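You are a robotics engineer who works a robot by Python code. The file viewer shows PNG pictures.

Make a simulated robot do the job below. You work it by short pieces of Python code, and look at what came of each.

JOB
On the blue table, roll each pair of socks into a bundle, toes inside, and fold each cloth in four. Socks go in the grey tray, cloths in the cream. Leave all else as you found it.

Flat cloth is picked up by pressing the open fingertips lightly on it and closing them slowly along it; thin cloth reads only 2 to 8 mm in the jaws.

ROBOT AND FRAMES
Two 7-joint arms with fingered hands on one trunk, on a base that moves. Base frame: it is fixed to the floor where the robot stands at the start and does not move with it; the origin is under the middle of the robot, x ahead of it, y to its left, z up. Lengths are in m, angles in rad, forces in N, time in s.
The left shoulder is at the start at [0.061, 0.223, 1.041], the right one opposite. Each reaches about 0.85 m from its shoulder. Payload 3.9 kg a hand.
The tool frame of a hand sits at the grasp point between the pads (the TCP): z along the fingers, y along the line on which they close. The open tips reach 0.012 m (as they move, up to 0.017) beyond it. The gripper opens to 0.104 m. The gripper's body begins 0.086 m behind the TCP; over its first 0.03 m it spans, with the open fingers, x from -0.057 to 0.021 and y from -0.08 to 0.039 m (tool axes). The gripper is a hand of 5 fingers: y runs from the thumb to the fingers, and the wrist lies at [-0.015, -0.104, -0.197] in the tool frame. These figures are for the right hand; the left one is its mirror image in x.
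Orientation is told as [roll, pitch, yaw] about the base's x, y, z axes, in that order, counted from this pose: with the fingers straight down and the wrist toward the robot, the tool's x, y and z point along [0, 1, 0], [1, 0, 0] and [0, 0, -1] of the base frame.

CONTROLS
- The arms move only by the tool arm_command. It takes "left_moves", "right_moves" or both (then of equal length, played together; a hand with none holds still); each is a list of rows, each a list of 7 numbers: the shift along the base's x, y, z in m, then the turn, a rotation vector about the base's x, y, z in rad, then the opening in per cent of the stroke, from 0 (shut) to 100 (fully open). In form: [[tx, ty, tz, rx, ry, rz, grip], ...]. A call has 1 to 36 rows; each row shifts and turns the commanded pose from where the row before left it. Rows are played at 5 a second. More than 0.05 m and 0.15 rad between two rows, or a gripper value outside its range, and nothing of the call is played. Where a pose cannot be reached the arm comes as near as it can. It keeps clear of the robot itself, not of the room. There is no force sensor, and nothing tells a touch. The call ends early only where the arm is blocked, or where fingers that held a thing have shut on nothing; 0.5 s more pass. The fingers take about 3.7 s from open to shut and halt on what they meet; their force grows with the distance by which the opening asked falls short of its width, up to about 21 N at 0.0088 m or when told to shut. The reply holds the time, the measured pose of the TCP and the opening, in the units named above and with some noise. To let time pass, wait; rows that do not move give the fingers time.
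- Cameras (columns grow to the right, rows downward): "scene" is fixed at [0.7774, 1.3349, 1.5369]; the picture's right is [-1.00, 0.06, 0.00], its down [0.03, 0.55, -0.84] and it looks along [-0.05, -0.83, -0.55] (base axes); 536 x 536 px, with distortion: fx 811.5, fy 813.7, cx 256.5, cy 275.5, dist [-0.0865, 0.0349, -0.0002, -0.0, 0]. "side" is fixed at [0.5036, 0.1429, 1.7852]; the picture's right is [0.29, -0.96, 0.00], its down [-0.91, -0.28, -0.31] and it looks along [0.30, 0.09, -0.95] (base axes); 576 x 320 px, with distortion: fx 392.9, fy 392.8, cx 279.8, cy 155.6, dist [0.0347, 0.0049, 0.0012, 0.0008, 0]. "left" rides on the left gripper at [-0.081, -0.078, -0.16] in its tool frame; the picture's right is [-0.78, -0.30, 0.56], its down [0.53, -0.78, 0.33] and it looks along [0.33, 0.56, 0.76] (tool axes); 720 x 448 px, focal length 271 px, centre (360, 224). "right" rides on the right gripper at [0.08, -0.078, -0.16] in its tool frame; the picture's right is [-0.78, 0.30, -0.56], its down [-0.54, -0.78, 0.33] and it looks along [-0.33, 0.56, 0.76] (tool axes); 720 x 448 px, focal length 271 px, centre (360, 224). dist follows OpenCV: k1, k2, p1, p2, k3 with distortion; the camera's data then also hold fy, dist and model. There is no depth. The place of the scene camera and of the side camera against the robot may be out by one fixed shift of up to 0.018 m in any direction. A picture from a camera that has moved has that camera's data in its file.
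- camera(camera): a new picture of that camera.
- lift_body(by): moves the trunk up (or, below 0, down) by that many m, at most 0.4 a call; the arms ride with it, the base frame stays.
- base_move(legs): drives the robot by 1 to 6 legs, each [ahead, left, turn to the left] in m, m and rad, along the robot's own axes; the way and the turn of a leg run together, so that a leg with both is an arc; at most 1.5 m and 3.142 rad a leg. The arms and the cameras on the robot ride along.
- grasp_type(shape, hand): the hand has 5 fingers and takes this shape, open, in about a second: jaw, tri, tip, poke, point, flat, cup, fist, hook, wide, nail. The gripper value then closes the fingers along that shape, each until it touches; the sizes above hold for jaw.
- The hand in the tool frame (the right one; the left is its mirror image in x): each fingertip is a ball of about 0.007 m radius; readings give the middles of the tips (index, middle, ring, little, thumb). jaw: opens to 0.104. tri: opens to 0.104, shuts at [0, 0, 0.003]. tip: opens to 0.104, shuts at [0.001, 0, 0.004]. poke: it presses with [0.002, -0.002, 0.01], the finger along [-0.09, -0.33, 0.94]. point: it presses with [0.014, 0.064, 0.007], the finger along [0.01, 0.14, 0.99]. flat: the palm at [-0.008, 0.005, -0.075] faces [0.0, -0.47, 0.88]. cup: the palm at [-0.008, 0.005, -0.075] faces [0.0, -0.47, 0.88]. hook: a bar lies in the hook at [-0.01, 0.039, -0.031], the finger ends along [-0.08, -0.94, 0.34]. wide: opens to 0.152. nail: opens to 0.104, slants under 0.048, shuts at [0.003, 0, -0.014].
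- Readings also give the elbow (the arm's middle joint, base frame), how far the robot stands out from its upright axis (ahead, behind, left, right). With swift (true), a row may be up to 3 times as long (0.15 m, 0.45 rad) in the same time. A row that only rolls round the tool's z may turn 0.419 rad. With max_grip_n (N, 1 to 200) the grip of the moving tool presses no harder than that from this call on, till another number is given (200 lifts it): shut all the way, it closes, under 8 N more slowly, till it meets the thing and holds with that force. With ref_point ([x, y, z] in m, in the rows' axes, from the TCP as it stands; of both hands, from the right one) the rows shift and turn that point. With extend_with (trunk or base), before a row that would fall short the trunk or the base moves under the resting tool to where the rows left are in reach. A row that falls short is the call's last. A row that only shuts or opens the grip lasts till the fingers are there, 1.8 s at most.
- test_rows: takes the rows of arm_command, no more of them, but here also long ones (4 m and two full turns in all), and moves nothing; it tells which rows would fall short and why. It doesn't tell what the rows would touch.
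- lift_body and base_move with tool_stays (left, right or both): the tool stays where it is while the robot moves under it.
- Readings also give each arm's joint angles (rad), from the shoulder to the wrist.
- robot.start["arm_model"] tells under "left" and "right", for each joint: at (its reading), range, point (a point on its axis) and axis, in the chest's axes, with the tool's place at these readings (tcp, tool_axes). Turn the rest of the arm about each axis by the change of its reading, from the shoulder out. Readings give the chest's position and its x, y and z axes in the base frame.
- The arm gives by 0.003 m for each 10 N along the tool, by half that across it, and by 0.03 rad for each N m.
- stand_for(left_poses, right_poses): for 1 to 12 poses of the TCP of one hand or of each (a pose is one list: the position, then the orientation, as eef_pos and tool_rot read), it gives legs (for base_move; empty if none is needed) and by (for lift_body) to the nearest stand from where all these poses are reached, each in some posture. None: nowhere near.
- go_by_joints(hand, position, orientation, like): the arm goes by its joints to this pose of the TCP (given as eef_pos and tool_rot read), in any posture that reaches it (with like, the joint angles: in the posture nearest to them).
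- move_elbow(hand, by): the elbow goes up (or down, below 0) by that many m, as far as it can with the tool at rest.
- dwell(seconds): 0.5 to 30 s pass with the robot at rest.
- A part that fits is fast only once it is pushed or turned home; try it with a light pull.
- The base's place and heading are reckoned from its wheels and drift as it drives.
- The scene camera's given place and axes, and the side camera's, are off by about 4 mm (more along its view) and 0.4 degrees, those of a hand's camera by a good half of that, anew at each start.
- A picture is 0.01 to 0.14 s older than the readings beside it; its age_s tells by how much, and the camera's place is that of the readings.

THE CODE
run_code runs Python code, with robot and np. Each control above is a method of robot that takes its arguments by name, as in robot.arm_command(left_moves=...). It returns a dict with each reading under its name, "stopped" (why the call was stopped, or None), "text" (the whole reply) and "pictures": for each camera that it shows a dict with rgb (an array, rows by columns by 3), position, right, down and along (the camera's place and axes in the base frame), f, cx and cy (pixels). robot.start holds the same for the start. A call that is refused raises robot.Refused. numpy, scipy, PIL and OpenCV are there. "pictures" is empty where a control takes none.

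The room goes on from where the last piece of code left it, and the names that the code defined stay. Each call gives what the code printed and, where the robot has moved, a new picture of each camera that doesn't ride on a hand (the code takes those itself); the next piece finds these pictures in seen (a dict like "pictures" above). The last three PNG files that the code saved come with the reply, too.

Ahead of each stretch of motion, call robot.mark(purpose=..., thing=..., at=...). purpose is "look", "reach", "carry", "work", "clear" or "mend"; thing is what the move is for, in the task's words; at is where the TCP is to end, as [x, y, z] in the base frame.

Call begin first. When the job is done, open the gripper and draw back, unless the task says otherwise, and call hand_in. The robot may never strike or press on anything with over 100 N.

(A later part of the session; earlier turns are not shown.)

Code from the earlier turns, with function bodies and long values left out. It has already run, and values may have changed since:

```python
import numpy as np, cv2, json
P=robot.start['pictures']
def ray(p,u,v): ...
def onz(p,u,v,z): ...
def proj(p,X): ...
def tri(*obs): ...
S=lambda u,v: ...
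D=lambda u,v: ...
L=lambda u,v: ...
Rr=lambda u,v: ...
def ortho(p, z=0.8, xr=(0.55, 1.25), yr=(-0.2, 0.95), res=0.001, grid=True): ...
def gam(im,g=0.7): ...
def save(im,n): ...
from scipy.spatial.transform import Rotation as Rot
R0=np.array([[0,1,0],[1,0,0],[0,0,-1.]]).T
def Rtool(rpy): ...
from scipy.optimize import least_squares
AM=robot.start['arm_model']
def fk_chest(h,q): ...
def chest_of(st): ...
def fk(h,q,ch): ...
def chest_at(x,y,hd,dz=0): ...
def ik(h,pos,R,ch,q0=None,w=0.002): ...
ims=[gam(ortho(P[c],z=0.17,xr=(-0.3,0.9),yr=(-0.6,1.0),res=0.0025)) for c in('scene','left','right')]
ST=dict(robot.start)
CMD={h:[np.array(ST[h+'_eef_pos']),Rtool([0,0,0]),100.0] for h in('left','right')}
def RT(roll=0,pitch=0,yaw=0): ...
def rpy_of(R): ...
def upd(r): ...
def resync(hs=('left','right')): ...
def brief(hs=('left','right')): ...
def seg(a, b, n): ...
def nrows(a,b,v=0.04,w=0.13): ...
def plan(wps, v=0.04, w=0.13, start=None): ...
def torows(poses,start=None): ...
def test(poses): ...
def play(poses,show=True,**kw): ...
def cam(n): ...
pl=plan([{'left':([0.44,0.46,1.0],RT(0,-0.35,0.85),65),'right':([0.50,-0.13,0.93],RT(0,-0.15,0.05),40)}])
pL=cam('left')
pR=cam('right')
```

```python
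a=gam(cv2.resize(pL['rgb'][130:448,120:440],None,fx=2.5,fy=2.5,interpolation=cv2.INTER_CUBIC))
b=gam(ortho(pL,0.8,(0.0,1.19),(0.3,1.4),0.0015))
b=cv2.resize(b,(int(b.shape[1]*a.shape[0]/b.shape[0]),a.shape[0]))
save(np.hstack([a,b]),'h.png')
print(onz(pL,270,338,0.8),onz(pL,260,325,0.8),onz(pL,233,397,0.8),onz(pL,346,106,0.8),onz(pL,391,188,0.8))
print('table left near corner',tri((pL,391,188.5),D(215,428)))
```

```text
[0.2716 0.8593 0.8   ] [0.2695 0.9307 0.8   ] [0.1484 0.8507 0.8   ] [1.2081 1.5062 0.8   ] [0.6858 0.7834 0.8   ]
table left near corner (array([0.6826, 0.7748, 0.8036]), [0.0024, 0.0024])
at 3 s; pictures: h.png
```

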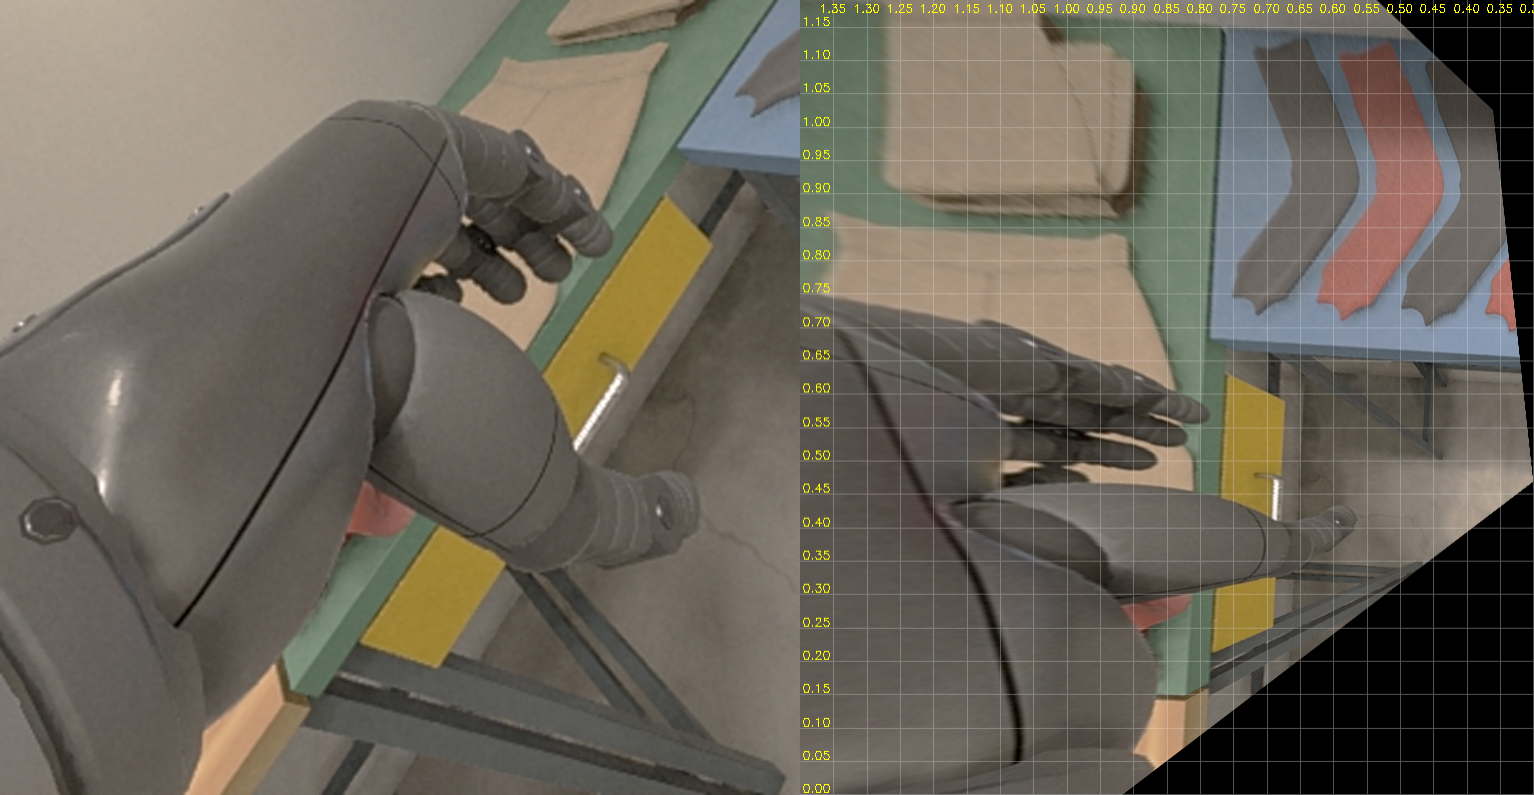

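```python
def margin(h,q):
    lo,hi=np.array(AM[h]['range']).T; return np.minimum(q-lo,hi-q)
def ikm(h,pos,R,ch,q0=None,elbz=None,mg=0.25):
    m=AM[h]; lo,hi=np.array(m['range']).T
    q0=np.clip(np.array(ST[h+'_joint angles'] if q0 is None else q0),lo+1e-3,hi-1e-3)
    def f(q):
        p,Rr_,pts=fk(h,q,ch)
        e=[] if elbz is None else [0.2*max(0,elbz-pts[3,2])]
        return np.r_[p-pos,0.3*Rot.from_matrix(Rr_@R.T).as_rotvec(),0.0007*(q-q0),0.01*np.maximum(0,mg-margin(h,q)),e]
    r=least_squares(f,q0,bounds=(lo,hi),max_nfev=40)
    return r.x,np.linalg.norm(r.fun[:6]),fk(h,r.x,ch)[2]
posesL=[([0.735,0.315,0.815],RT(0,0,-0.63)),([0.755,0.69,0.815],RT(0,0,-0.63)),([0.75,0.5,0.93],RT(0,0,-0.63))]
posesR=[([1.035,0.268,0.815],RT(0,0,0.31)),([1.055,0.64,0.815],RT(0,0,0.31)),([1.05,0.55,0.93],RT(0,-0.45,0.31))]
for b in [(0.36,0.40,0.35,0),(0.38,0.40,0.35,0.0),(0.38,0.38,0.45,0.0),(0.38,0.40,0.35,0.08),(0.40,0.42,0.25,0.05)]:
    ch=chest_at(*b); print(b)
    for h,ps in(('left',posesL),('right',posesR)):
        for p,R in ps:
            q,e,pts=ikm(h,np.array(p),R,ch,q0=AM[h]['at'],elbz=0.95)
            print('  ',h[0],p,'e %.4f'%e,'q',q.round(2),'mg %.2f'%margin(h,q).min(),'elb',pts[3].round(2))
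```

```text
(0.36, 0.4, 0.35, 0)
   l [0.735, 0.315, 0.815] e 0.0000 q [ 1.46 -0.11 -1.46  1.89  0.8  -1.42  0.96] mg 0.29 elb [0.65 0.69 0.95]
   l [0.755, 0.69, 0.815] e 0.0000 q [ 1.26  0.92 -1.06  2.04  1.33 -1.15  0.04] mg 0.47 elb [0.44 0.93 0.95]
   l [0.75, 0.5, 0.93] e 0.0000 q [ 1.54  0.36 -1.05  2.1   1.21 -1.54  0.62] mg 0.41 elb [0.6  0.83 0.99]
   r [1.035, 0.268, 0.815] e 0.0000 q [ 1.29  1.08 -1.04  1.7  -2.13  1.17 -2.51] mg 0.49 elb [0.74 0.   0.97]
   r [1.055, 0.64, 0.815] e 0.0000 q [ 1.6  -0.   -1.28  0.72 -2.34  1.17 -2.33] mg 0.40 elb [0.79 0.34 1.  ]
   r [1.05, 0.55, 0.93] e 0.0000 q [ 1.72  0.49 -1.46  1.57 -2.62  1.22 -1.88] mg 0.24 elb [0.82 0.19 1.03]
(0.38, 0.4, 0.35, 0.0)
   l [0.735, 0.315, 0.815] e 0.0000 q [ 1.46 -0.11 -1.48  1.96  0.79 -1.45  1.02] mg 0.29 elb [0.67 0.68 0.95]
   l [0.755, 0.69, 0.815] e 0.0000 q [ 1.22  0.97 -1.03  2.11  1.33 -1.15  0.06] mg 0.40 elb [0.44 0.94 0.95]
   l [0.75, 0.5, 0.93] e 0.0000 q [ 1.59  0.41 -1.1   2.17  1.25 -1.5   0.69] mg 0.34 elb [0.61 0.84 1.  ]
   r [1.035, 0.268, 0.815] e 0.0000 q [ 1.27  1.12 -1.04  1.78 -2.15  1.18 -2.45] mg 0.55 elb [ 0.75 -0.01  0.98]
   r [1.055, 0.64, 0.815] e 0.0000 q [ 1.58  0.04 -1.29  0.87 -2.37  1.23 -2.25] mg 0.44 elb [0.82 0.33 0.99]
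   r [1.05, 0.55, 0.93] e 0.0000 q [ 1.76  0.5  -1.51  1.65 -2.61  1.26 -1.81] mg 0.25 elb [0.84 0.18 1.04]
(0.38, 0.38, 0.45, 0.0)
   l [0.735, 0.315, 0.815] e 0.0000 q [ 1.46 -0.13 -1.48  1.94  0.82 -1.41  0.94] mg 0.27 elb [0.64 0.68 0.95]
   l [0.755, 0.69, 0.815] e 0.0000 q [ 1.3   0.86 -1.1   1.99  1.38 -1.15 -0.05] mg 0.52 elb [0.42 0.91 0.95]
   l [0.75, 0.5, 0.93] e 0.0000 q [ 1.59  0.35 -1.1   2.1   1.27 -1.47  0.58] mg 0.41 elb [0.58 0.83 1.  ]
   r [1.035, 0.268, 0.815] e 0.0000 q [ 1.35  1.27 -1.19  1.86 -2.13  1.13 -2.34] mg 0.65 elb [ 0.76 -0.02  1.  ]
   r [1.055, 0.64, 0.815] e 0.0000 q [ 1.57  0.15 -1.29  0.95 -2.38  1.28 -2.19] mg 0.48 elb [0.84 0.32 0.99]
   r [1.05, 0.55, 0.93] e 0.0000 q [ 1.75  0.59 -1.51  1.7  -2.62  1.32 -1.78] mg 0.24 elb [0.86 0.18 1.04]
(0.38, 0.4, 0.35, 0.08)
   l [0.735, 0.315, 0.815] e 0.0000 q [ 1.19 -0.07 -1.53  1.9   0.55 -1.41  0.9 ] mg 0.33 elb [0.64 0.68 0.95]
   l [0.755, 0.69, 0.815] e 0.0000 q [ 0.93  0.91 -0.92  2.05  1.15 -1.09 -0.04] mg 0.46 elb [0.42 0.92 0.97]
   l [0.75, 0.5, 0.93] e 0.0000 q [ 1.29  0.4  -1.09  2.21  0.99 -1.52  0.6 ] mg 0.30 elb [0.59 0.83 0.99]
   r [1.035, 0.268, 0.815] e 0.0000 q [ 1.24  1.12 -1.24  1.73 -2.25  0.97 -2.35] mg 0.61 elb [ 0.75 -0.01  1.05]
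   r [1.055, 0.64, 0.815] e 0.0000 q [ 1.47  0.01 -1.34  0.79 -2.43  1.09 -2.22] mg 0.42 elb [0.81 0.33 1.03]
   r [1.05, 0.55, 0.93] e 0.0000 q [ 1.92  0.44 -1.99  1.63 -2.64  1.07 -1.41] mg 0.22 elb [0.84 0.2  1.16]
(0.4, 0.42, 0.25, 0.05)
   l [0.735, 0.315, 0.815] e 0.0000 q [ 1.3  -0.07 -1.54  2.    0.6  -1.51  1.09] mg 0.33 elb [0.7  0.68 0.95]
   l [0.755, 0.69, 0.815] e 0.0000 q [ 0.89  1.09 -0.87  2.25  1.15 -1.08  0.14] mg 0.26 elb [0.45 0.96 0.97]
   l [0.75, 0.5, 0.93] e 0.0000 q [ 1.43  0.47 -1.11  2.34  1.07 -1.57  0.82] mg 0.17 elb [0.65 0.85 1.  ]
   r [1.035, 0.268, 0.815] e 0.0000 q [ 1.23  1.04 -1.13  1.76 -2.22  1.08 -2.45] mg 0.56 elb [ 0.74 -0.01  1.01]
   r [1.055, 0.64, 0.815] e 0.0000 q [ 1.5  -0.04 -1.34  0.88 -2.41  1.16 -2.22] mg 0.37 elb [0.81 0.33 1.01]
   r [1.05, 0.55, 0.93] e 0.0000 q [ 1.84  0.41 -1.78  1.67 -2.63  1.14 -1.58] mg 0.23 elb [0.84 0.19 1.12]
at 3 s; pictures: none, as the robot has not moved
```

```python
robot.mark(purpose='reach',thing='red sock',at=[0.735,0.315,0.82])
pl=plan([{'left':([0.40,0.19,0.96],RT(0,0,-0.6),40)}])
r=play(pl)
r=robot.base_move(legs=[[0.426,0.333,0.343]]); upd(r); print(r['text'])
resync()
pL2=cam('left'); pR2=cam('right')
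save(gam(np.vstack([pL2['rgb'],pR2['rgb']])),'h.png')
```

```text
l [0.399, 0.1882, 0.9626] [-0.002, 0.002, -0.597] w 0.0416 err mm [-1.  -1.8  2.6] er [-0.001  0.003  0.003] q [1.375, 1.011, -0.62, 2.327, 1.475, -1.635, 0.581] elb [0.238, 0.494, 0.989]
t 5.9 stopped None chest [0.0237, 0.0005, 1.0478]
time: 9.4
left_eef_pos: [0.6764, 0.6982, 0.962]
left_tool_rot: [0.0, -0.002, -0.257]
left_width: 0.0416
left_shape: jaw
left_fingertips: [[-0.0059, 0.0275, 0.0041], [0.0109, 0.0277, 0.0038], [0.0267, 0.0288, 0.0005], [0.0441, 0.0309, -0.0121], [0.0007, -0.0289, 0.0025]]
left_joint angles: [1.372, 1.012, -0.618, 2.33, 1.47, -1.632, 0.581]
left_elbow: [0.421, 0.933, 0.989]
right_eef_pos: [0.877, 0.4306, 0.9307]
right_tool_rot: [-0.002, -0.147, 0.391]
right_width: 0.0416
right_shape: jaw
right_fingertips: [[0.0057, 0.0277, 0.0038], [-0.0107, 0.0278, 0.0038], [-0.0268, 0.0279, 0.0], [-0.0431, 0.031, -0.0129], [0.0003, -0.029, 0.0029]]
right_joint angles: [1.581, 0.745, -1.115, 2.206, -2.255, 1.696, -1.937]
right_elbow: [0.801, 0.084, 1.007]
trunk travel left (down, up): [-0.167, 0.225]
robot x, y, heading: [0.3612, 0.3881, 0.335]
stands out: [0.56, 0.43, 0.57, 0.51]
chest position: [0.3851, 0.3959, 1.0477]
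chest axes: [[0.9271, 0.3281, -0.1813], [-0.3338, 0.9427, -0.0007], [0.1707, 0.0612, 0.9834]]
at 9 s; pictures: scene, side, h.png
```

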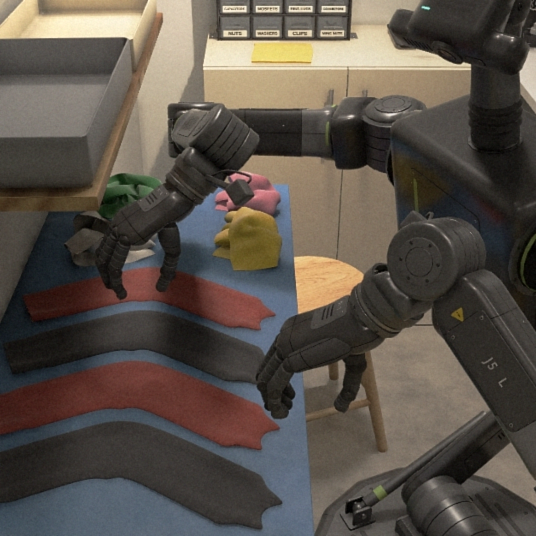

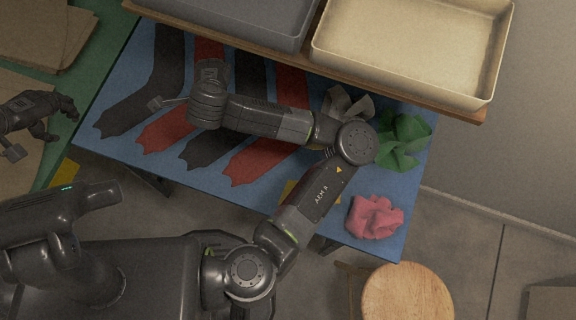

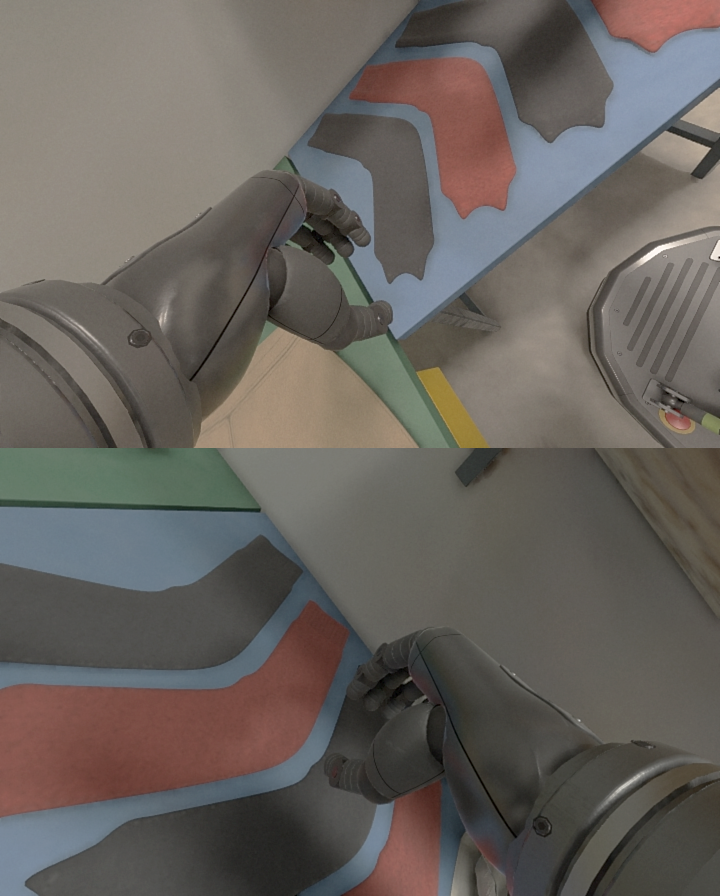

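```python
xr=(0.65,1.17);yr=(0.15,0.82)
ims=[gam(ortho(p,0.803,xr,yr,0.001),0.6) for p in(pL2,pR2,P['side'],P['scene'])]
save(np.vstack([np.hstack(ims[:2]),np.hstack(ims[2:])]),'h.png')
```

```text
at 9 s; pictures: h.png
```

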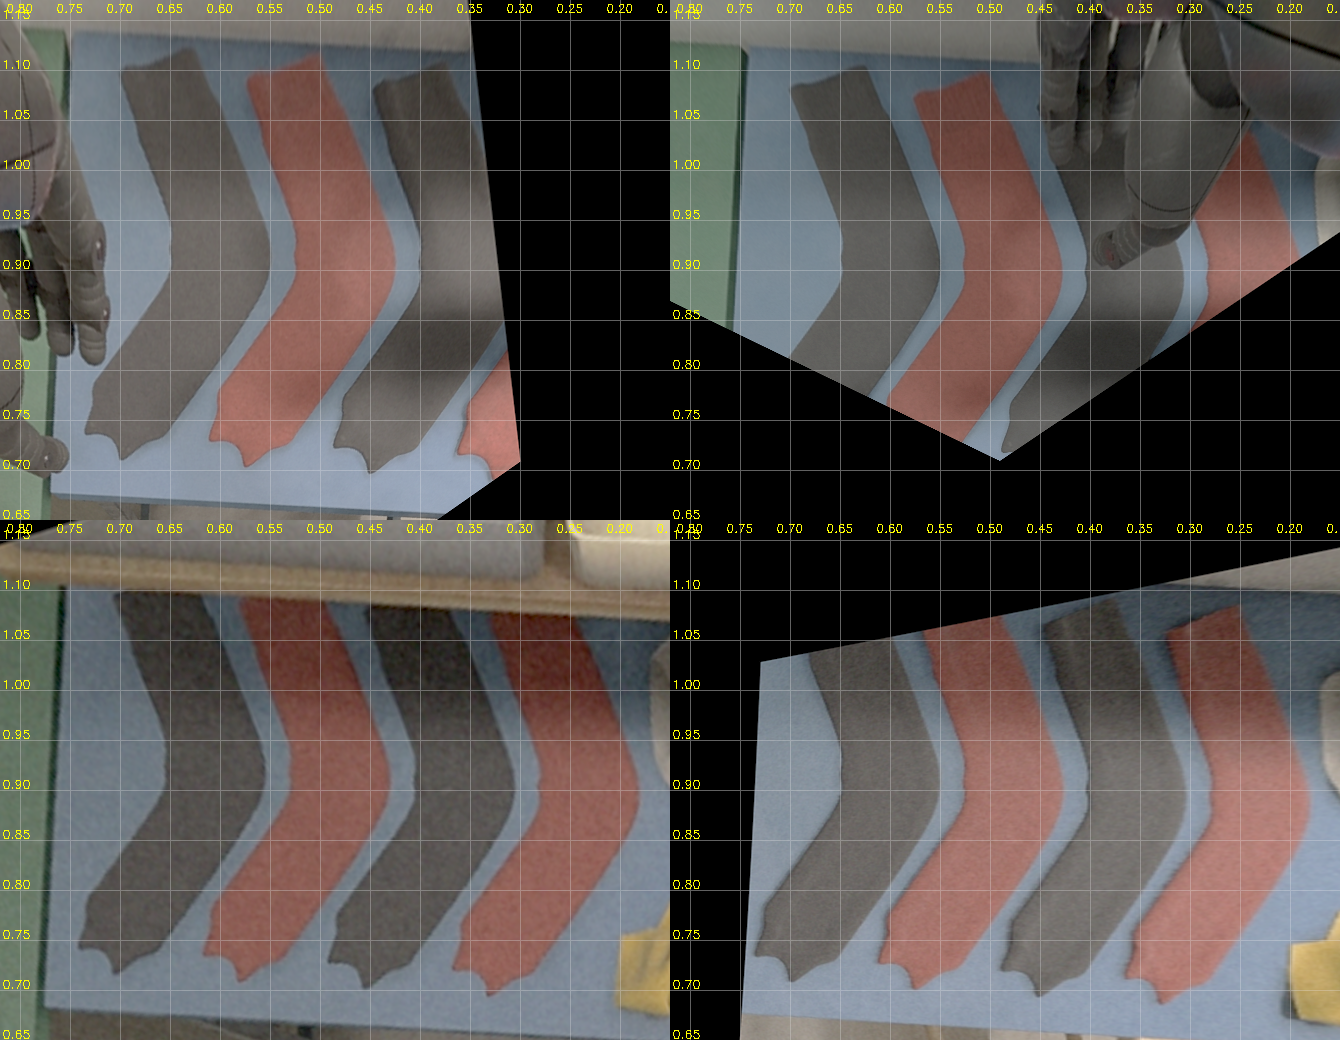

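```python
def blueness(rgb):
    f=cv2.GaussianBlur(rgb.astype(np.float32),(0,0),1.0)+4
    return (f[...,2]-f[...,0])/(f[...,2]+f[...,0])
def patch(p,X,half=0.022,res=0.0005,z=0.805):
    im=ortho(p,z,(X[0]-half,X[0]+half-1e-9),(X[1]-half,X[1]+half-1e-9),res,grid=False)
    return im
views={'scene':(P['scene'],'scene',0),'side':(P['side'],'side',0),'L0':(P['left'],'left',0),'R0':(P['right'],'right',0),'L1':(pL,'left',0),'R1':(pR,'right',0),'L2':(pL2,'left',1),'R2':(pR2,'right',1)}
feat={'b2t':((0.725,0.714),'L2',['scene','side','L1']),'r2t':((0.718,0.590),'L2',['scene','side','L1']),'b1t':((0.711,0.467),'L2',['scene','side','L1']),
 'r1t':((0.704,0.345),'scene',['side','L0']),
 'b2cl':((1.085,0.697),'R2',['L2','L1']),'b2cr':((1.102,0.626),'R2',['L2','L1']),'r2cl':((1.077,0.574),'R2',['L2','L1']),'r2cr':((1.097,0.505),'R2',['L2','L1','L0']),
 'b1cl':((1.066,0.448),'scene',['L2','L0']),'b1cr':((1.09,0.375),'scene',['L2','L0']),'r1cl':((1.06,0.323),'scene',['L0']),
 'b2h':((0.91,0.555),'R2',['L2','L1','scene','side']),'r2h':((0.905,0.43),'R2',['L2','L1','scene','side','L0']),'b2hi':((0.90,0.648),'R2',['L2','scene','side','L1']),
 'b1h':((0.895,0.30),'side',['scene','L0','R2']),'r1h':((0.888,0.18),'side',['scene','L0','R0'])}
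obs=[];tiles=[]
for k,(X,ref,oth) in feat.items():
    hf=0.04 if 'h' in k else 0.024
    def bw(v,h_):
        b=blueness(patch(views[v][0],X,h_)); lo,hi=np.percentile(b,[10,92]); 
        return np.clip((b-(hi-0.12))/0.10,0,1).astype(np.float32)
    T=bw(ref,hf); obs.append((k,ref,proj(views[ref][0],[X[0],X[1],0.805])[0])); s=k+': '
    for v in oth:
        I=bw(v,hf+0.028); m=cv2.matchTemplate(I,T,cv2.TM_CCOEFF_NORMED); _,mx,_,(c,r_)=cv2.minMaxLoc(m)
        d=np.array([-(r_-56),-(c-56)])*0.0005
        s+=f'{v} {mx:.2f} {(d*1000).round(1)}; '
        if mx>0.85: obs.append((k,v,proj(views[v][0],[X[0]+d[0],X[1]+d[1],0.805])[0]))
    print(s)
```

```text
b2t: scene 0.99 [-1.   2.5]; side 0.98 [6.5 6. ]; L1 0.97 [ 5.  11.5]; 
r2t: scene 0.99 [-2.   3.5]; side 0.99 [4. 6.]; L1 0.98 [2. 9.]; 
b1t: scene 0.99 [-2.5  4. ]; side 0.98 [6. 3.]; L1 0.99 [1.5 7. ]; 
r1t: side 0.99 [ 6.5 -2.5]; L0 0.99 [5.5 0. ]; 
b2cl: L2 0.99 [16.5  1. ]; L1 0.97 [23.5 16. ]; 
b2cr: L2 0.98 [15.   1.5]; L1 0.86 [16.5 11. ]; 
r2cl: L2 0.97 [17.  -0.5]; L1 0.96 [23.5 12.5]; 
r2cr: L2 0.93 [15.5 -1.5]; L1 0.83 [15.5  7.5]; L0 0.77 [20.5  5.5]; 
b1cl: L2 0.68 [18.   0.5]; L0 0.66 [28.  12.5]; 
b1cr: L2 0.89 [15.  -1.5]; L0 0.86 [17.5  5.5]; 
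r1cl: L0 1.00 [ 10.  -26.5]; 
b2h: L2 1.00 [7.5 0. ]; L1 1.00 [11.5  8. ]; scene 0.99 [4. 3.]; side 0.99 [13.   5.5]; 
r2h: L2 1.00 [ 9.5 -3. ]; L1 1.00 [8.  4.5]; scene 0.99 [4. 0.]; side 0.99 [12.  0.]; L0 0.99 [12.5  3.5]; 
b2hi: L2 1.00 [6.5 2.5]; scene 1.00 [3.5 3.5]; side 0.99 [12.   7.5]; L1 0.99 [12.5 11.5]; 
b1h: scene 0.99 [-11.    1.5]; L0 0.99 [1. 2.]; R2 0.99 [-13.5   1.5]; 
r1h: scene 0.98 [-12.    2.5]; L0 0.99 [-1.   3.5]; R0 0.99 [-11.5   1.5];
at 9 s; pictures: none, as the robot has not moved
```

```python
obs=[o for o in obs if o[0]!='r1cl']
def corr(p,d,odo=None):
    # d: 3 translation + 3 rotation in camera axes
    B=np.array([p['right'],p['down'],p['along']],float).T
    q=dict(p); q['position']=np.array(p['position'])+B@d[:3]; B2=B@Rot.from_rotvec(d[3:]).as_matrix()
    if odo is not None: # map start-world -> told frame of the present stand
        Rz=Rot.from_euler('z',odo[2]).as_matrix(); c=np.array([0.36,0.39,0])
        q['position']=Rz@(q['position']-c)+c+[odo[0],odo[1],0]; B2=Rz@B2
    q['right'],q['down'],q['along']=B2.T; return q
names=['scene','side','left','right']; fk_=[k for k in feat if k!='r1cl']
# extra hand-picked: table near right corner, near left corner
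extra=[('tr','scene',S(577,370)[1:]),('tr','side',D(1198,790)[1:]),('tr','R0',Rr(571,538)[1:]),('tl','L1',(391,188.5)),('tl','side',D(215,428)[1:]),('tl','L2',proj(pL2,[1.17-0.492,0.82-0.051,0.803])[0])]
allk=fk_+['tr','tl']; X0=[feat[k][0] for k in fk_]+[(0.63,-0.113),(0.68,0.772)]
def unpack(x):
    return dict(zip(names,x[:24].reshape(4,6))),x[24:27],x[27:30],x[30],x[31],x[32:].reshape(-1,2)
def res(x):
    dc,odo,sh,z,dz,XY=unpack(x); r=[]
    V={}
    for v,(p,n,stn) in views.items():
        q=corr(p,dc[n],None if stn else odo)
        if n in('scene','side'): q['position']=q['position']+sh
        V[v]=q
    for k,v,uv in obs+extra:
        i=allk.index(k); r+=list((proj(V[v],[*XY[i],z-(dz if k in('tr','tl') else 0)])[0]-uv)/0.5)
    for n in names:
        s=1 if n in('scene','side') else 0.6
        r+=list(dc[n][:3]/(0.003*s))+list(dc[n][3:]/(0.005*s))
    r+=list(odo/[0.008,0.008,0.01])+list(sh/0.008)+[(dz-0.003)/0.002]
    return np.array(r)
x0=np.r_[np.zeros(30),0.805,0.003,np.array(X0).ravel()]
sol=least_squares(res,x0,loss='soft_l1',x_scale=0.01)
dc,odo,sh,zs,dz,XY=unpack(sol.x)
cov=np.linalg.inv(sol.jac.T@sol.jac)
print(dc,odo,sh,'z',zs,np.sqrt(cov[30,30]),dz); print('rms',np.sqrt(np.mean(sol.fun[:2*len(obs+extra)]**2))*0.5)
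for k,p_ in zip(allk,XY): print(k,p_)
```

```text
{'scene': array([-0.0009, -0.0025, -0.0014,  0.0006, -0.0014, -0.0013]), 'side': array([-0.0008,  0.0019,  0.0043, -0.0045, -0.0001,  0.0045]), 'left': array([ 0.0002,  0.0003,  0.001 , -0.0069,  0.0066,  0.0028]), 'right': array([ 0.0015, -0.0013, -0.    ,  0.0005,  0.0011, -0.0047])} [-0.0011 -0.0058  0.005 ] [-0.0007  0.0038 -0.0043] z 0.8022924192534744 0.0020432300335538377 0.0037981327754897493
rms 0.375290386849134
b2t [0.7225 0.7145]
r2t [0.715  0.5907]
b1t [0.7085 0.4672]
r1t [0.7044 0.3405]
b2cl [1.0907 0.6998]
b2cr [1.1076 0.6283]
r2cl [1.084  0.5756]
r2cr [1.1038 0.5055]
b1cl [1.067  0.4473]
b1cr [1.0916 0.3758]
b2h [0.9137 0.5558]
r2h [0.9092 0.4286]
b2hi [0.9029 0.6501]
b1h [0.8859 0.298 ]
r1h [0.8792 0.1798]
tr [ 0.6275 -0.1126]
tl [0.6763 0.7703]
at 9 s; pictures: none, as the robot has not moved
```

```python
def fix(p,n,stn=1):
    q=corr(p,dc[n],odo if (n in('scene','side') or not stn) else None)
    if n in('scene','side'): q['position']=q['position']+sh
    return q
def cam(n):
    r=robot.camera(camera=n); upd({k:v for k,v in r.items() if k!='stopped'}); return fix(r['pictures'][n],n)
V={v:fix(p,n,s_) for v,(p,n,s_) in views.items()}
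hh=lambda v,u,w,s:(V[v],(u+.5)/s-.5,(w+.5)/s-.5)
print('bracket low end',tri((V['R2'],464,37),hh('L0',328,88,2)))
print('bracket front end', 'on y of it:',[ (lambda o,r:o+r*(y-o[1])/r[1])(*ray(*hh('L0',166,118,2))) for y in(0.5,0.53,0.56)])
print('skirting',[onz(*hh('side',1400,612,3),z) for z in(0.06,0.1)],[onz(*hh('R0',700,520,2),z) for z in(0.06,0.1)])
print('shelf corner top/bottom',tri(hh('scene',196,395,2),hh('L0',103,135,2)),tri(hh('scene',196,420,2),hh('L0',132,152,2)))
def mark_pts(im,pts,xr,yr,res,col=(0,255,0)):
    for p_ in pts: cv2.circle(im,(int(round((yr[1]-p_[1])/res)),int(round((xr[1]-p_[0])/res))),4,col,1)
    return im
def tips_at(h,pos,R,tips=None): return np.array(ST[h+'_fingertips'] if tips is None else tips)@R.T+pos
ZT=0.7985
yawT,yawC=-0.61,0.327
pT=np.array([0.748,0.309,0]); pC=np.array([1.031,0.280,0]); shift=np.array([0.014,0.247,0])
xr=(0.65,1.15);yr=(0.15,0.65)
ims=[]
for v in('scene','side','R2'):
    im=gam(ortho(V[v],0.802,xr,yr,0.001),0.6)
    for s_ in(0,1):
        mark_pts(im,tips_at('left',pT+s_*shift,RT(0,0,yawT)),xr,yr,0.001); mark_pts(im,tips_at('right',pC+s_*shift,RT(0,0,yawC)),xr,yr,0.001)
    ims.append(im)
save(np.hstack(ims),'h.png')
```

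```text
bracket low end (array([1.0812, 0.528 , 1.0435]), [0.0006, 0.0006])
bracket front end on y of it: [array([0.827, 0.5  , 1.125]), array([0.8761, 0.53  , 1.1248]), array([0.9252, 0.56  , 1.1245])]
skirting [array([ 1.0582, -0.5369,  0.06  ]), array([ 1.0453, -0.5211,  0.1   ])] [array([ 1.0877, -0.5291,  0.06  ]), array([ 1.0661, -0.5109,  0.1   ])]
shelf corner top/bottom (array([0.8952, 0.5808, 1.1444]), [0.0009, 0.0009]) (array([0.8964, 0.5823, 1.1299]), [0.0003, 0.0003])
at 9 s; pictures: h.png
```

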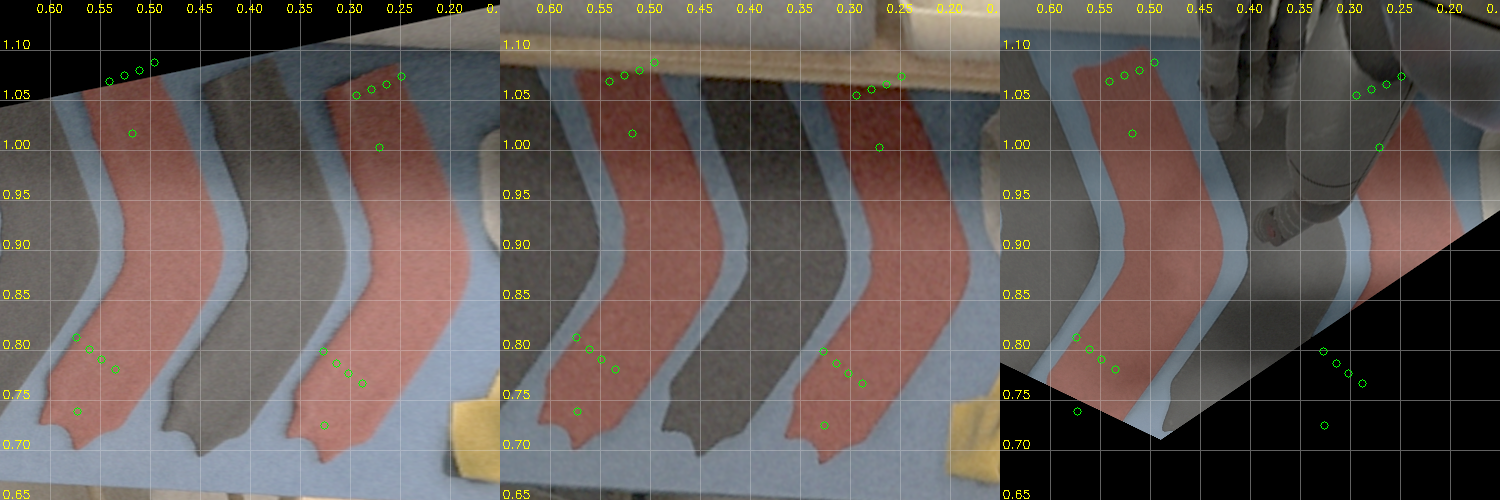

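```python
def body_pts(h,pos,R):
    s=1 if h=='right' else -1
    P_=[([-0.015*s,-0.104,-0.197],0.062),([-0.015*s,-0.07,-0.15],0.045),([-0.015*s,-0.02,-0.10],0.045),([-0.015*s,0.02,-0.06],0.04),([0.08*s,-0.078,-0.165],0.03)]
    return [(R@np.array(a)+pos,r_) for a,r_ in P_]
def shelf_d(p):
    u=(p[0]-(0.861+0.057*p[1])); 
    dx=max(-u,0); dy=max(p[1]-0.585,-0.115-p[1],0); zt=1.21 if u>0.0 else 1.21
    dz_=max(1.125-p[2],p[2]-zt,0)
    return float(np.sqrt(dx*dx+dy*dy+dz_*dz_))
def clear(pl):
    for h,ps in pl.items():
        d=[min(shelf_d(c)-r_ for c,r_ in body_pts(h,p_[0],p_[1])) for p_ in ps]
        t=[min(c[2]-r_-ZT for c,r_ in body_pts(h,p_[0],p_[1])) for p_ in ps]
        print(h,'rows',len(ps),'shelf clearance %.3f at %d'%(min(d),int(np.argmin(d))),'body over table %.3f'%min(t))
def Z(p,z): return np.array([p[0],p[1],z])
pl=plan([{'right':([0.93,0.36,0.865],RT(0,-0.12,0.35),40),'left':([0.715,0.56,0.90],RT(0,0,-0.45),40)},
         {'right':(Z(pC,0.835),RT(0,-0.02,yawC),40),'left':([0.742,0.37,0.85],RT(0,-0.02,yawT),40)},
         {'right':(Z(pC,0.822),None,None),'left':(Z(pT,0.822),None,None),'n':3}])
clear(pl); r=robot.test_rows(**torows(pl)); print(r['text'][:300])
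if 'short' not in r['text']:
    robot.mark(purpose='reach',thing='red sock',at=Z(pC,0.814).tolist())
    r=play(pl); print(ST['left_fingertips'],ST['right_fingertips'])
    a=cam('left'); b=cam('right'); save(gam(np.vstack([a['rgb'],b['rgb']])),'h.png')
```

```text
left rows 12 shelf clearance 0.176 at 8 body over table 0.044
right rows 12 shelf clearance 0.023 at 5 body over table 0.044
every row is in reach
left fingertips at the last pose, as now bent (base frame): [[0.766, 0.289, 0.818], [0.777, 0.302, 0.818], [0.787, 0.315, 0.823], [0.797, 0.327, 0.835], [0.724, 0.326, 0.818]]
right fingertips at the last pose, as now bent (base frame): [[1.055, 0.295, 0.819], [1.06, 0.279, 0.8
l [0.7477, 0.3091, 0.8222] [0.0, -0.023, -0.606] w 0.0416 err mm [-0.3  0.1  0.2] er [-0.002 -0.002  0.004] q [1.417, -0.08, -1.408, 1.918, 0.763, -1.461, 0.939] elb [0.652, 0.677, 0.939]
r [1.0302, 0.2796, 0.8222] [0.005, -0.019, 0.33] w 0.0416 err mm [-0.8 -0.4  0.2] er [0.004 0.003 0.003] q [1.367, 1.052, -1.129, 1.738, -2.15, 1.173, -2.44] elb [0.745, -0.006, 0.983]
t 12.8 stopped None chest [0.3858, 0.393, 1.0483]
[[-0.0059, 0.0275, 0.0041], [0.0109, 0.0277, 0.0038], [0.0267, 0.0288, 0.0005], [0.0441, 0.0309, -0.0121], [0.0007, -0.0289, 0.0025]] [[0.0057, 0.0277, 0.0038], [-0.0107, 0.0278, 0.0038], [-0.0268, 0.0279, 0.0], [-0.0431, 0.031, -0.0129], [0.0003, -0.029, 0.0029]]
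at 13 s; pictures: scene, side, h.png
```

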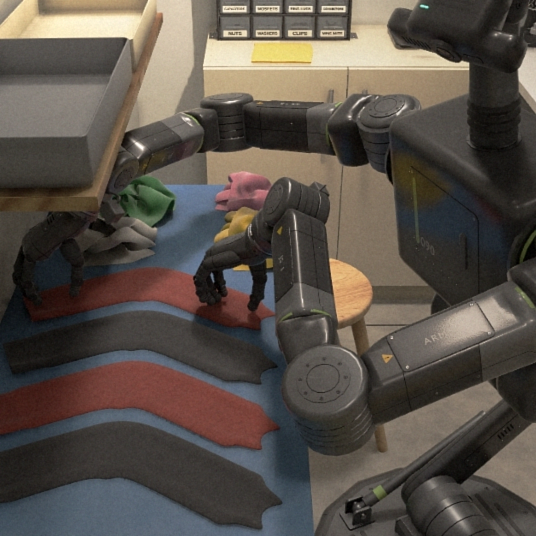

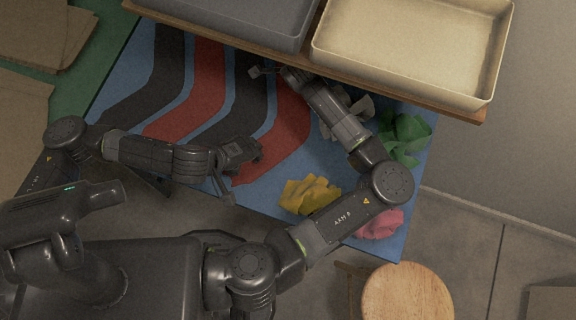

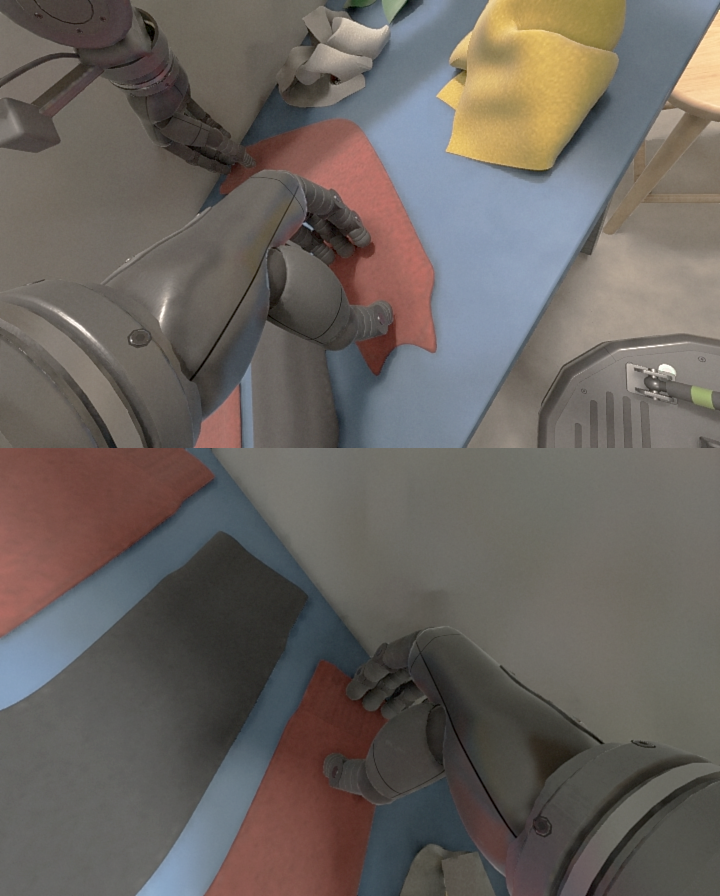

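```python
def zerr(h): return (ST[h+'_eef_pos'][2]-CMD[h][0][2])*1000
for z in(0.815,0.8125,0.810):
    r=play(plan([{'right':(Z(pC,z),None,None),'left':(Z(pT,z),None,None),'n':2}]),show=False)
    print(z,[(h[0],round(zerr(h),1),ST[h+'_tool_rot'],ST[h+'_width']) for h in('left','right')],r['stopped'])
    print('   ',ST['left_fingertips'],ST['right_fingertips'])
    if min(zerr('left'),zerr('right'))>1.0 or r['stopped']: break
a=cam('left'); b=cam('right'); save(gam(np.hstack([cv2.resize(a['rgb'][150:400,270:470],None,fx=2.5,fy=2.5,interpolation=cv2.INTER_CUBIC),cv2.resize(b['rgb'][150:400,270:470],None,fx=2.5,fy=2.5,interpolation=cv2.INTER_CUBIC)])),'h.png')
```

```text
0.815 [('l', np.float64(-0.4), [0.0, -0.023, -0.606], 0.0416), ('r', np.float64(0.9), [0.005, -0.019, 0.33], 0.0416)] None
    [[-0.0059, 0.0275, 0.0041], [0.0109, 0.0277, 0.0038], [0.0267, 0.0288, 0.0005], [0.0441, 0.0309, -0.0121], [0.0007, -0.0289, 0.0025]] [[0.0057, 0.0277, 0.0038], [-0.0107, 0.0278, 0.0038], [-0.0268, 0.0279, 0.0], [-0.0431, 0.031, -0.0129], [0.0003, -0.029, 0.0029]]
0.8125 [('l', np.float64(1.2), [0.0, -0.023, -0.606], 0.0416), ('r', np.float64(1.5), [0.005, -0.019, 0.33], 0.0416)] None
    [[-0.0059, 0.0275, 0.0041], [0.0109, 0.0277, 0.0038], [0.0267, 0.0288, 0.0005], [0.0441, 0.0309, -0.0121], [0.0007, -0.0289, 0.0025]] [[0.0057, 0.0277, 0.0038], [-0.0107, 0.0278, 0.0038], [-0.0268, 0.0279, 0.0], [-0.0431, 0.031, -0.0129], [0.0003, -0.029, 0.0029]]
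at 14 s; pictures: scene, side, h.png
```

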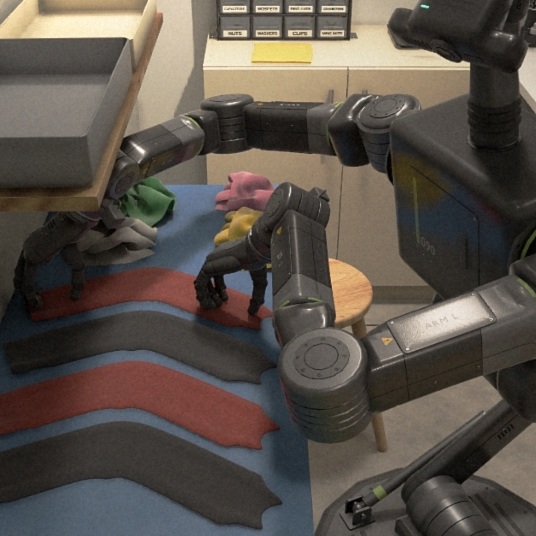

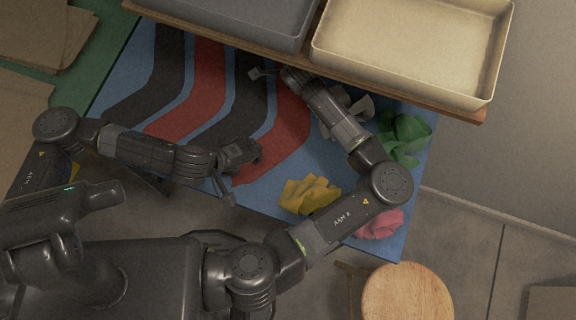

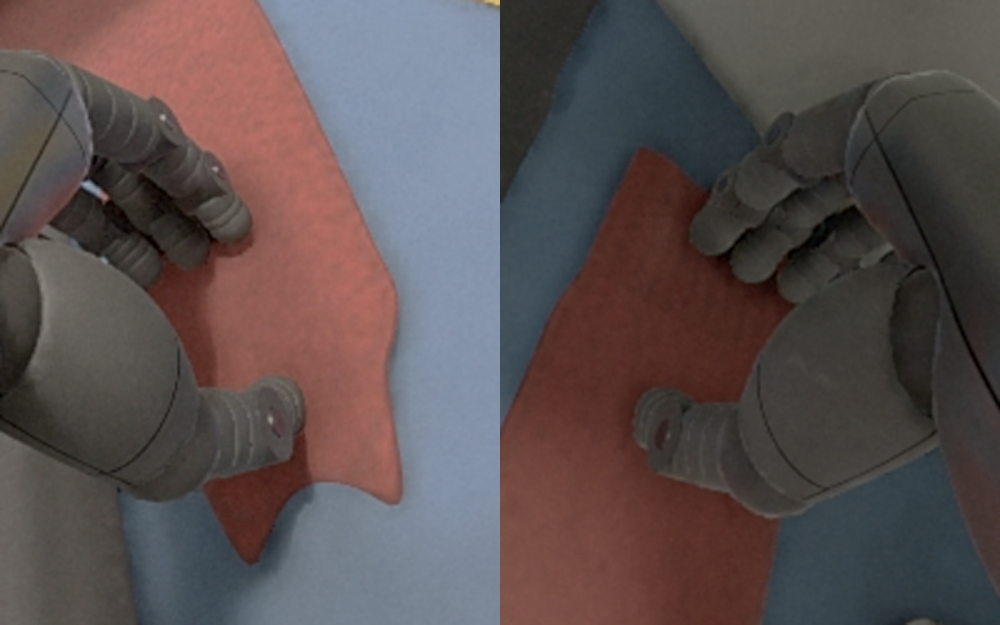

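```python
z=0.811
r=play(plan([{'right':(Z(pC,z),None,None),'left':(Z(pT,z),None,None),'n':2}]))
print('   ',ST['left_fingertips'],ST['right_fingertips'])
for i in range(2):
    a=cam('left'); print(ST['left_eef_pos'],ST['right_eef_pos'],ST['time'])
def hands(scale=2.5,box=(150,400,250,470),name='h.png'):
    global a,b
    a=cam('left'); b=cam('right'); r0,r1,c0,c1=box
    save(gam(np.hstack([cv2.resize(a['rgb'][r0:r1,c0:c1],None,fx=scale,fy=scale,interpolation=cv2.INTER_CUBIC),cv2.resize(b['rgb'][r0:r1,720-c1:720-c0],None,fx=scale,fy=scale,interpolation=cv2.INTER_CUBIC)])),name)
```

```text
l [0.7473, 0.3098, 0.8136] [0.0, -0.021, -0.606] w 0.0416 err mm [-0.7  0.8  2.6] er [-0.001 -0.001  0.004] q [1.52, -0.063, -1.508, 1.913, 0.813, -1.356, 1.028] elb [0.658, 0.686, 0.969]
r [1.0304, 0.28, 0.8137] [0.007, -0.018, 0.33] w 0.0416 err mm [-0.6  0.   2.7] er [0.006 0.004 0.003] q [1.351, 1.049, -1.134, 1.73, -2.161, 1.154, -2.436] elb [0.745, -0.006, 0.98]
t 15.2 stopped None chest [0.3848, 0.3931, 1.0484]
    [[-0.0059, 0.0275, 0.0041], [0.0109, 0.0277, 0.0038], [0.0267, 0.0288, 0.0005], [0.0441, 0.0309, -0.0121], [0.0007, -0.0289, 0.0025]] [[0.0057, 0.0277, 0.0038], [-0.0107, 0.0278, 0.0038], [-0.0268, 0.0279, 0.0], [-0.0431, 0.031, -0.0129], [0.0003, -0.029, 0.0029]]
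[0.7473, 0.3098, 0.8136] [1.0304, 0.28, 0.8137] 15.2
[0.7473, 0.3098, 0.8136] [1.0304, 0.28, 0.8137] 15.2
at 15 s; pictures: scene, side
```

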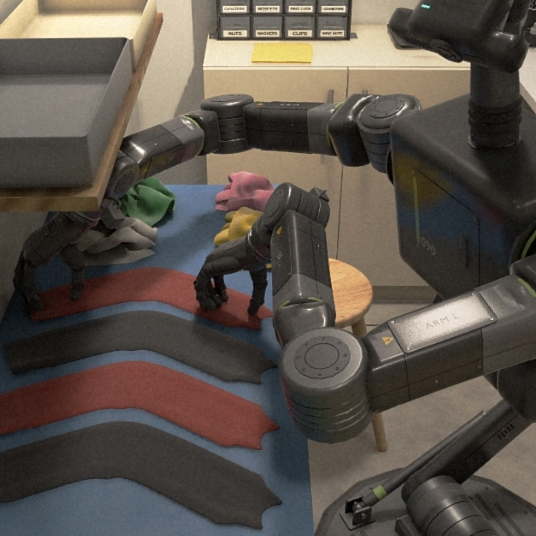

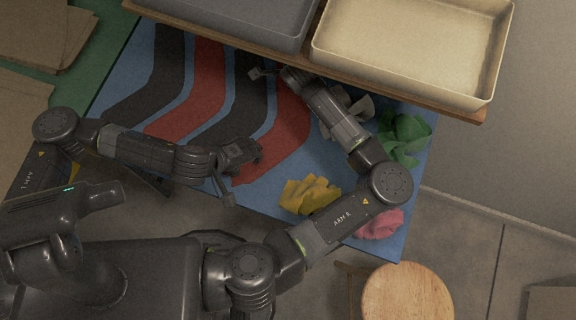

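```python
def dirv(yaw): return np.array([np.cos(yaw),np.sin(yaw),0])
gT=Z(pT,0.812)+0.018*dirv(yawT); gC=Z(pC,0.812)-0.018*dirv(yawC)
robot.mark(purpose='reach',thing='red sock',at=gC.tolist())
r=play(plan([{'right':(gC,None,0),'left':(gT,None,0),'n':8},{'right':(None,None,0),'n':2}]))
print('   ',ST['left_fingertips'],ST['right_fingertips'])
hands()
```

```text
l [0.7619, 0.2987, 0.8132] [0.0, -0.026, -0.606] w 0.0051 err mm [-0.9  0.   1.2] er [-0.003 -0.005  0.004] q [1.52, -0.096, -1.504, 1.843, 0.813, -1.333, 0.998] elb [0.661, 0.675, 0.969]
r [1.014, 0.2746, 0.8134] [0.005, -0.019, 0.33] w 0.007 err mm [0.  0.4 1.4] er [0.004 0.003 0.003] q [1.333, 1.094, -1.133, 1.806, -2.169, 1.157, -2.398] elb [0.736, -0.017, 0.982]
t 17.8 stopped None chest [0.3852, 0.3931, 1.0483]
    [[-0.0068, 0.0123, 0.0041], [0.0111, 0.006, 0.0024], [0.0285, 0.0048, -0.0002], [0.0435, 0.007, -0.0119], [-0.0034, -0.0005, -0.0011]] [[0.0063, 0.0126, 0.0038], [-0.0101, 0.0069, 0.002], [-0.0277, 0.0066, -0.0007], [-0.0428, 0.0084, -0.0116], [0.0031, 0.0005, -0.0009]]
at 18 s; pictures: scene, side, h.png
```

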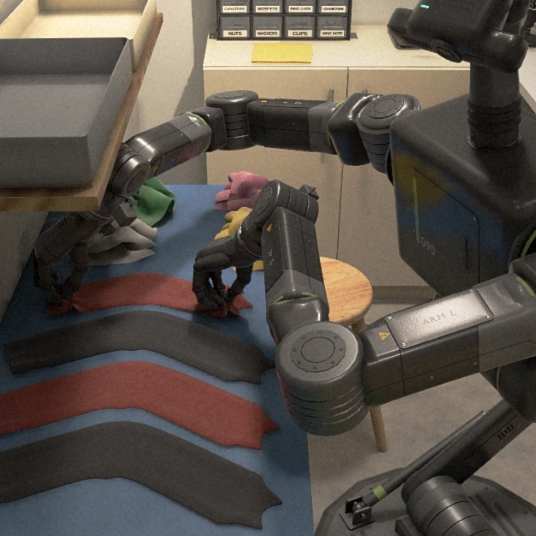

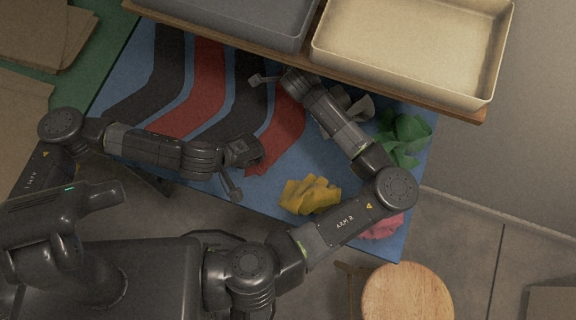

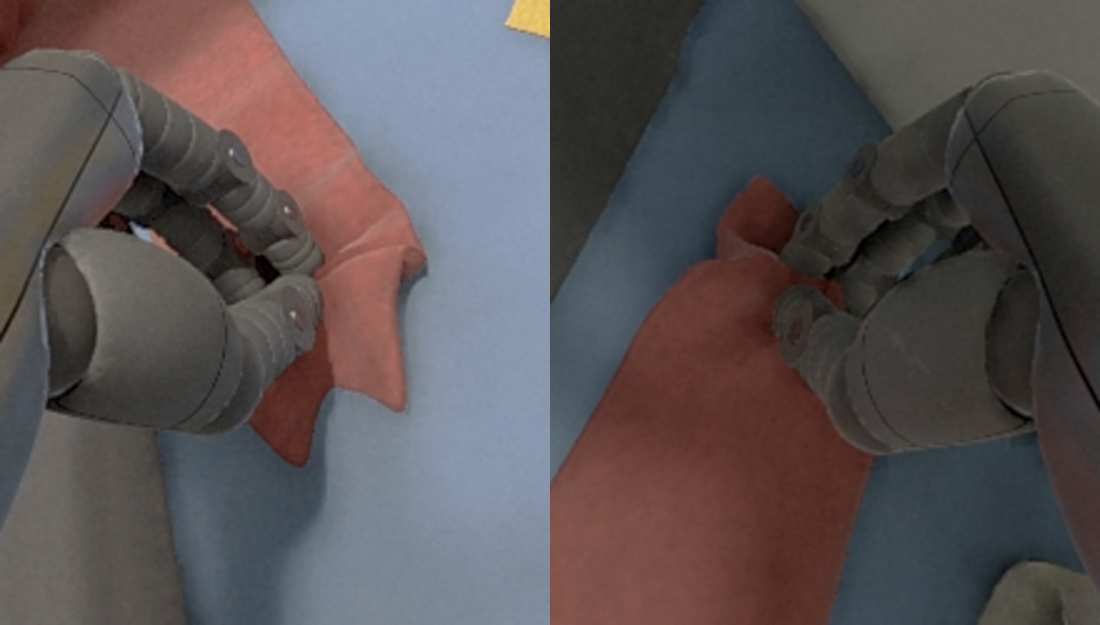

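```python
robot.mark(purpose='carry',thing='red sock',at=(gC+shift).tolist())
pl=plan([{'right':(gC+[0,-0.01,0.04],RT(0,-0.2,yawC),0),'left':(gT+[0,-0.01,0.04],RT(0,0.03,yawT),0),'n':3},
         {'right':(gC+[0,0.0,0.115],RT(0,-0.55,yawC),0),'left':(gT+[0,0.0,0.115],RT(0,0.1,yawT),0),'n':4}])
clear(pl); r=play(pl)
def both(name='h.png'):
    global a,b
    a=cam('left'); b=cam('right'); save(gam(np.vstack([a['rgb'],b['rgb']])),name)
both()
```

```text
left rows 7 shelf clearance 0.106 at 6 body over table 0.047
right rows 7 shelf clearance 0.028 at 5 body over table 0.048
STOPPED time: 19.4
left_eef_pos: [0.7617, 0.2944, 0.8963]
left_tool_rot: [-0.002, 0.07, -0.613]
left_width: 0.0
left_shape: jaw
left_fingertips: [[-0.0038, 0.0086, 0.0049], [0.0118, 0.0025, 0.0026], [0.0283, 0.0044, -0.0003], [0.0427, 0.0063, -0.0119], [0.0008, 0.0017, 0.0]]
left_joint angles: [1.92, -0.138, -1.51, 1.742, 1.26, -1.244, 1.012]
left_elbow: [0.667, 0.663, 1.096]
right_eef_pos: [1.0127, 0.2702, 0.8971]
right_tool_rot: [0.002, -0.403, 0.328]
right_width: 0.0024
right_shape: jaw
right_fingertips: [[0.0047, 0.0129, 0.0051], [-0.0114, 0.0053, 0.003], [-0.0267, 0.0026, -0.0005], [-0.0418, 0.0057, -0.0123], [0.0022, -0.0002, 0.0]]
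right_joint angles: [1.299, 1.269, -1.049, 2.07, -2.456, 0.993, -2.169]
right_elbow: [0.698, -0.057, 1.0]
left joints allow a turn about the tool's z of: [1.745, -0.698]
right joints allow a turn about the tool's z of: [5.585, -0.524]
trunk travel left (down, up): [-0.166, 0.225]
robot x, y, heading: [0.3613, 0.3882, 0.335]
stands out: [0.61, 0.43, 0.28, 0.61]
chest position: [0.3855, 0.3925, 1.0473]
chest axes: [[0.9269, 0.3287, -0.1811], [-0.3337, 0.9427, 0.0026], [0.1715, 0.058, 0.9835]]
stopped in row 6 (left hand): the held thing left the tool; the commanded pose is now the measured one
l [0.7617, 0.2944, 0.8963] [-0.002, 0.07, -0.613] w 0.0 err mm [ -1.1  -4.3 -30.7] er [-0.019 -0.023 -0.003] q [1.92, -0.138, -1.51, 1.742, 1.26, -1.244, 1.012] elb [0.667, 0.663, 1.096]
r [1.0127, 0.2702, 0.8971] [0.002, -0.403, 0.328] w 0.0024 err mm [ -1.3  -4.  -29.9] er [-0.046  0.14   0.002] q [1.299, 1.269, -1.049, 2.07, -2.456, 0.993, -2.169] elb [0.698, -0.057, 1.0]
t 19.4 stopped stopped in row 6 (left hand): the held thing left the tool; the commanded pose is now the measured one chest [0.3855, 0.3925, 1.0473]
at 20 s; pictures: scene, side, h.png
```

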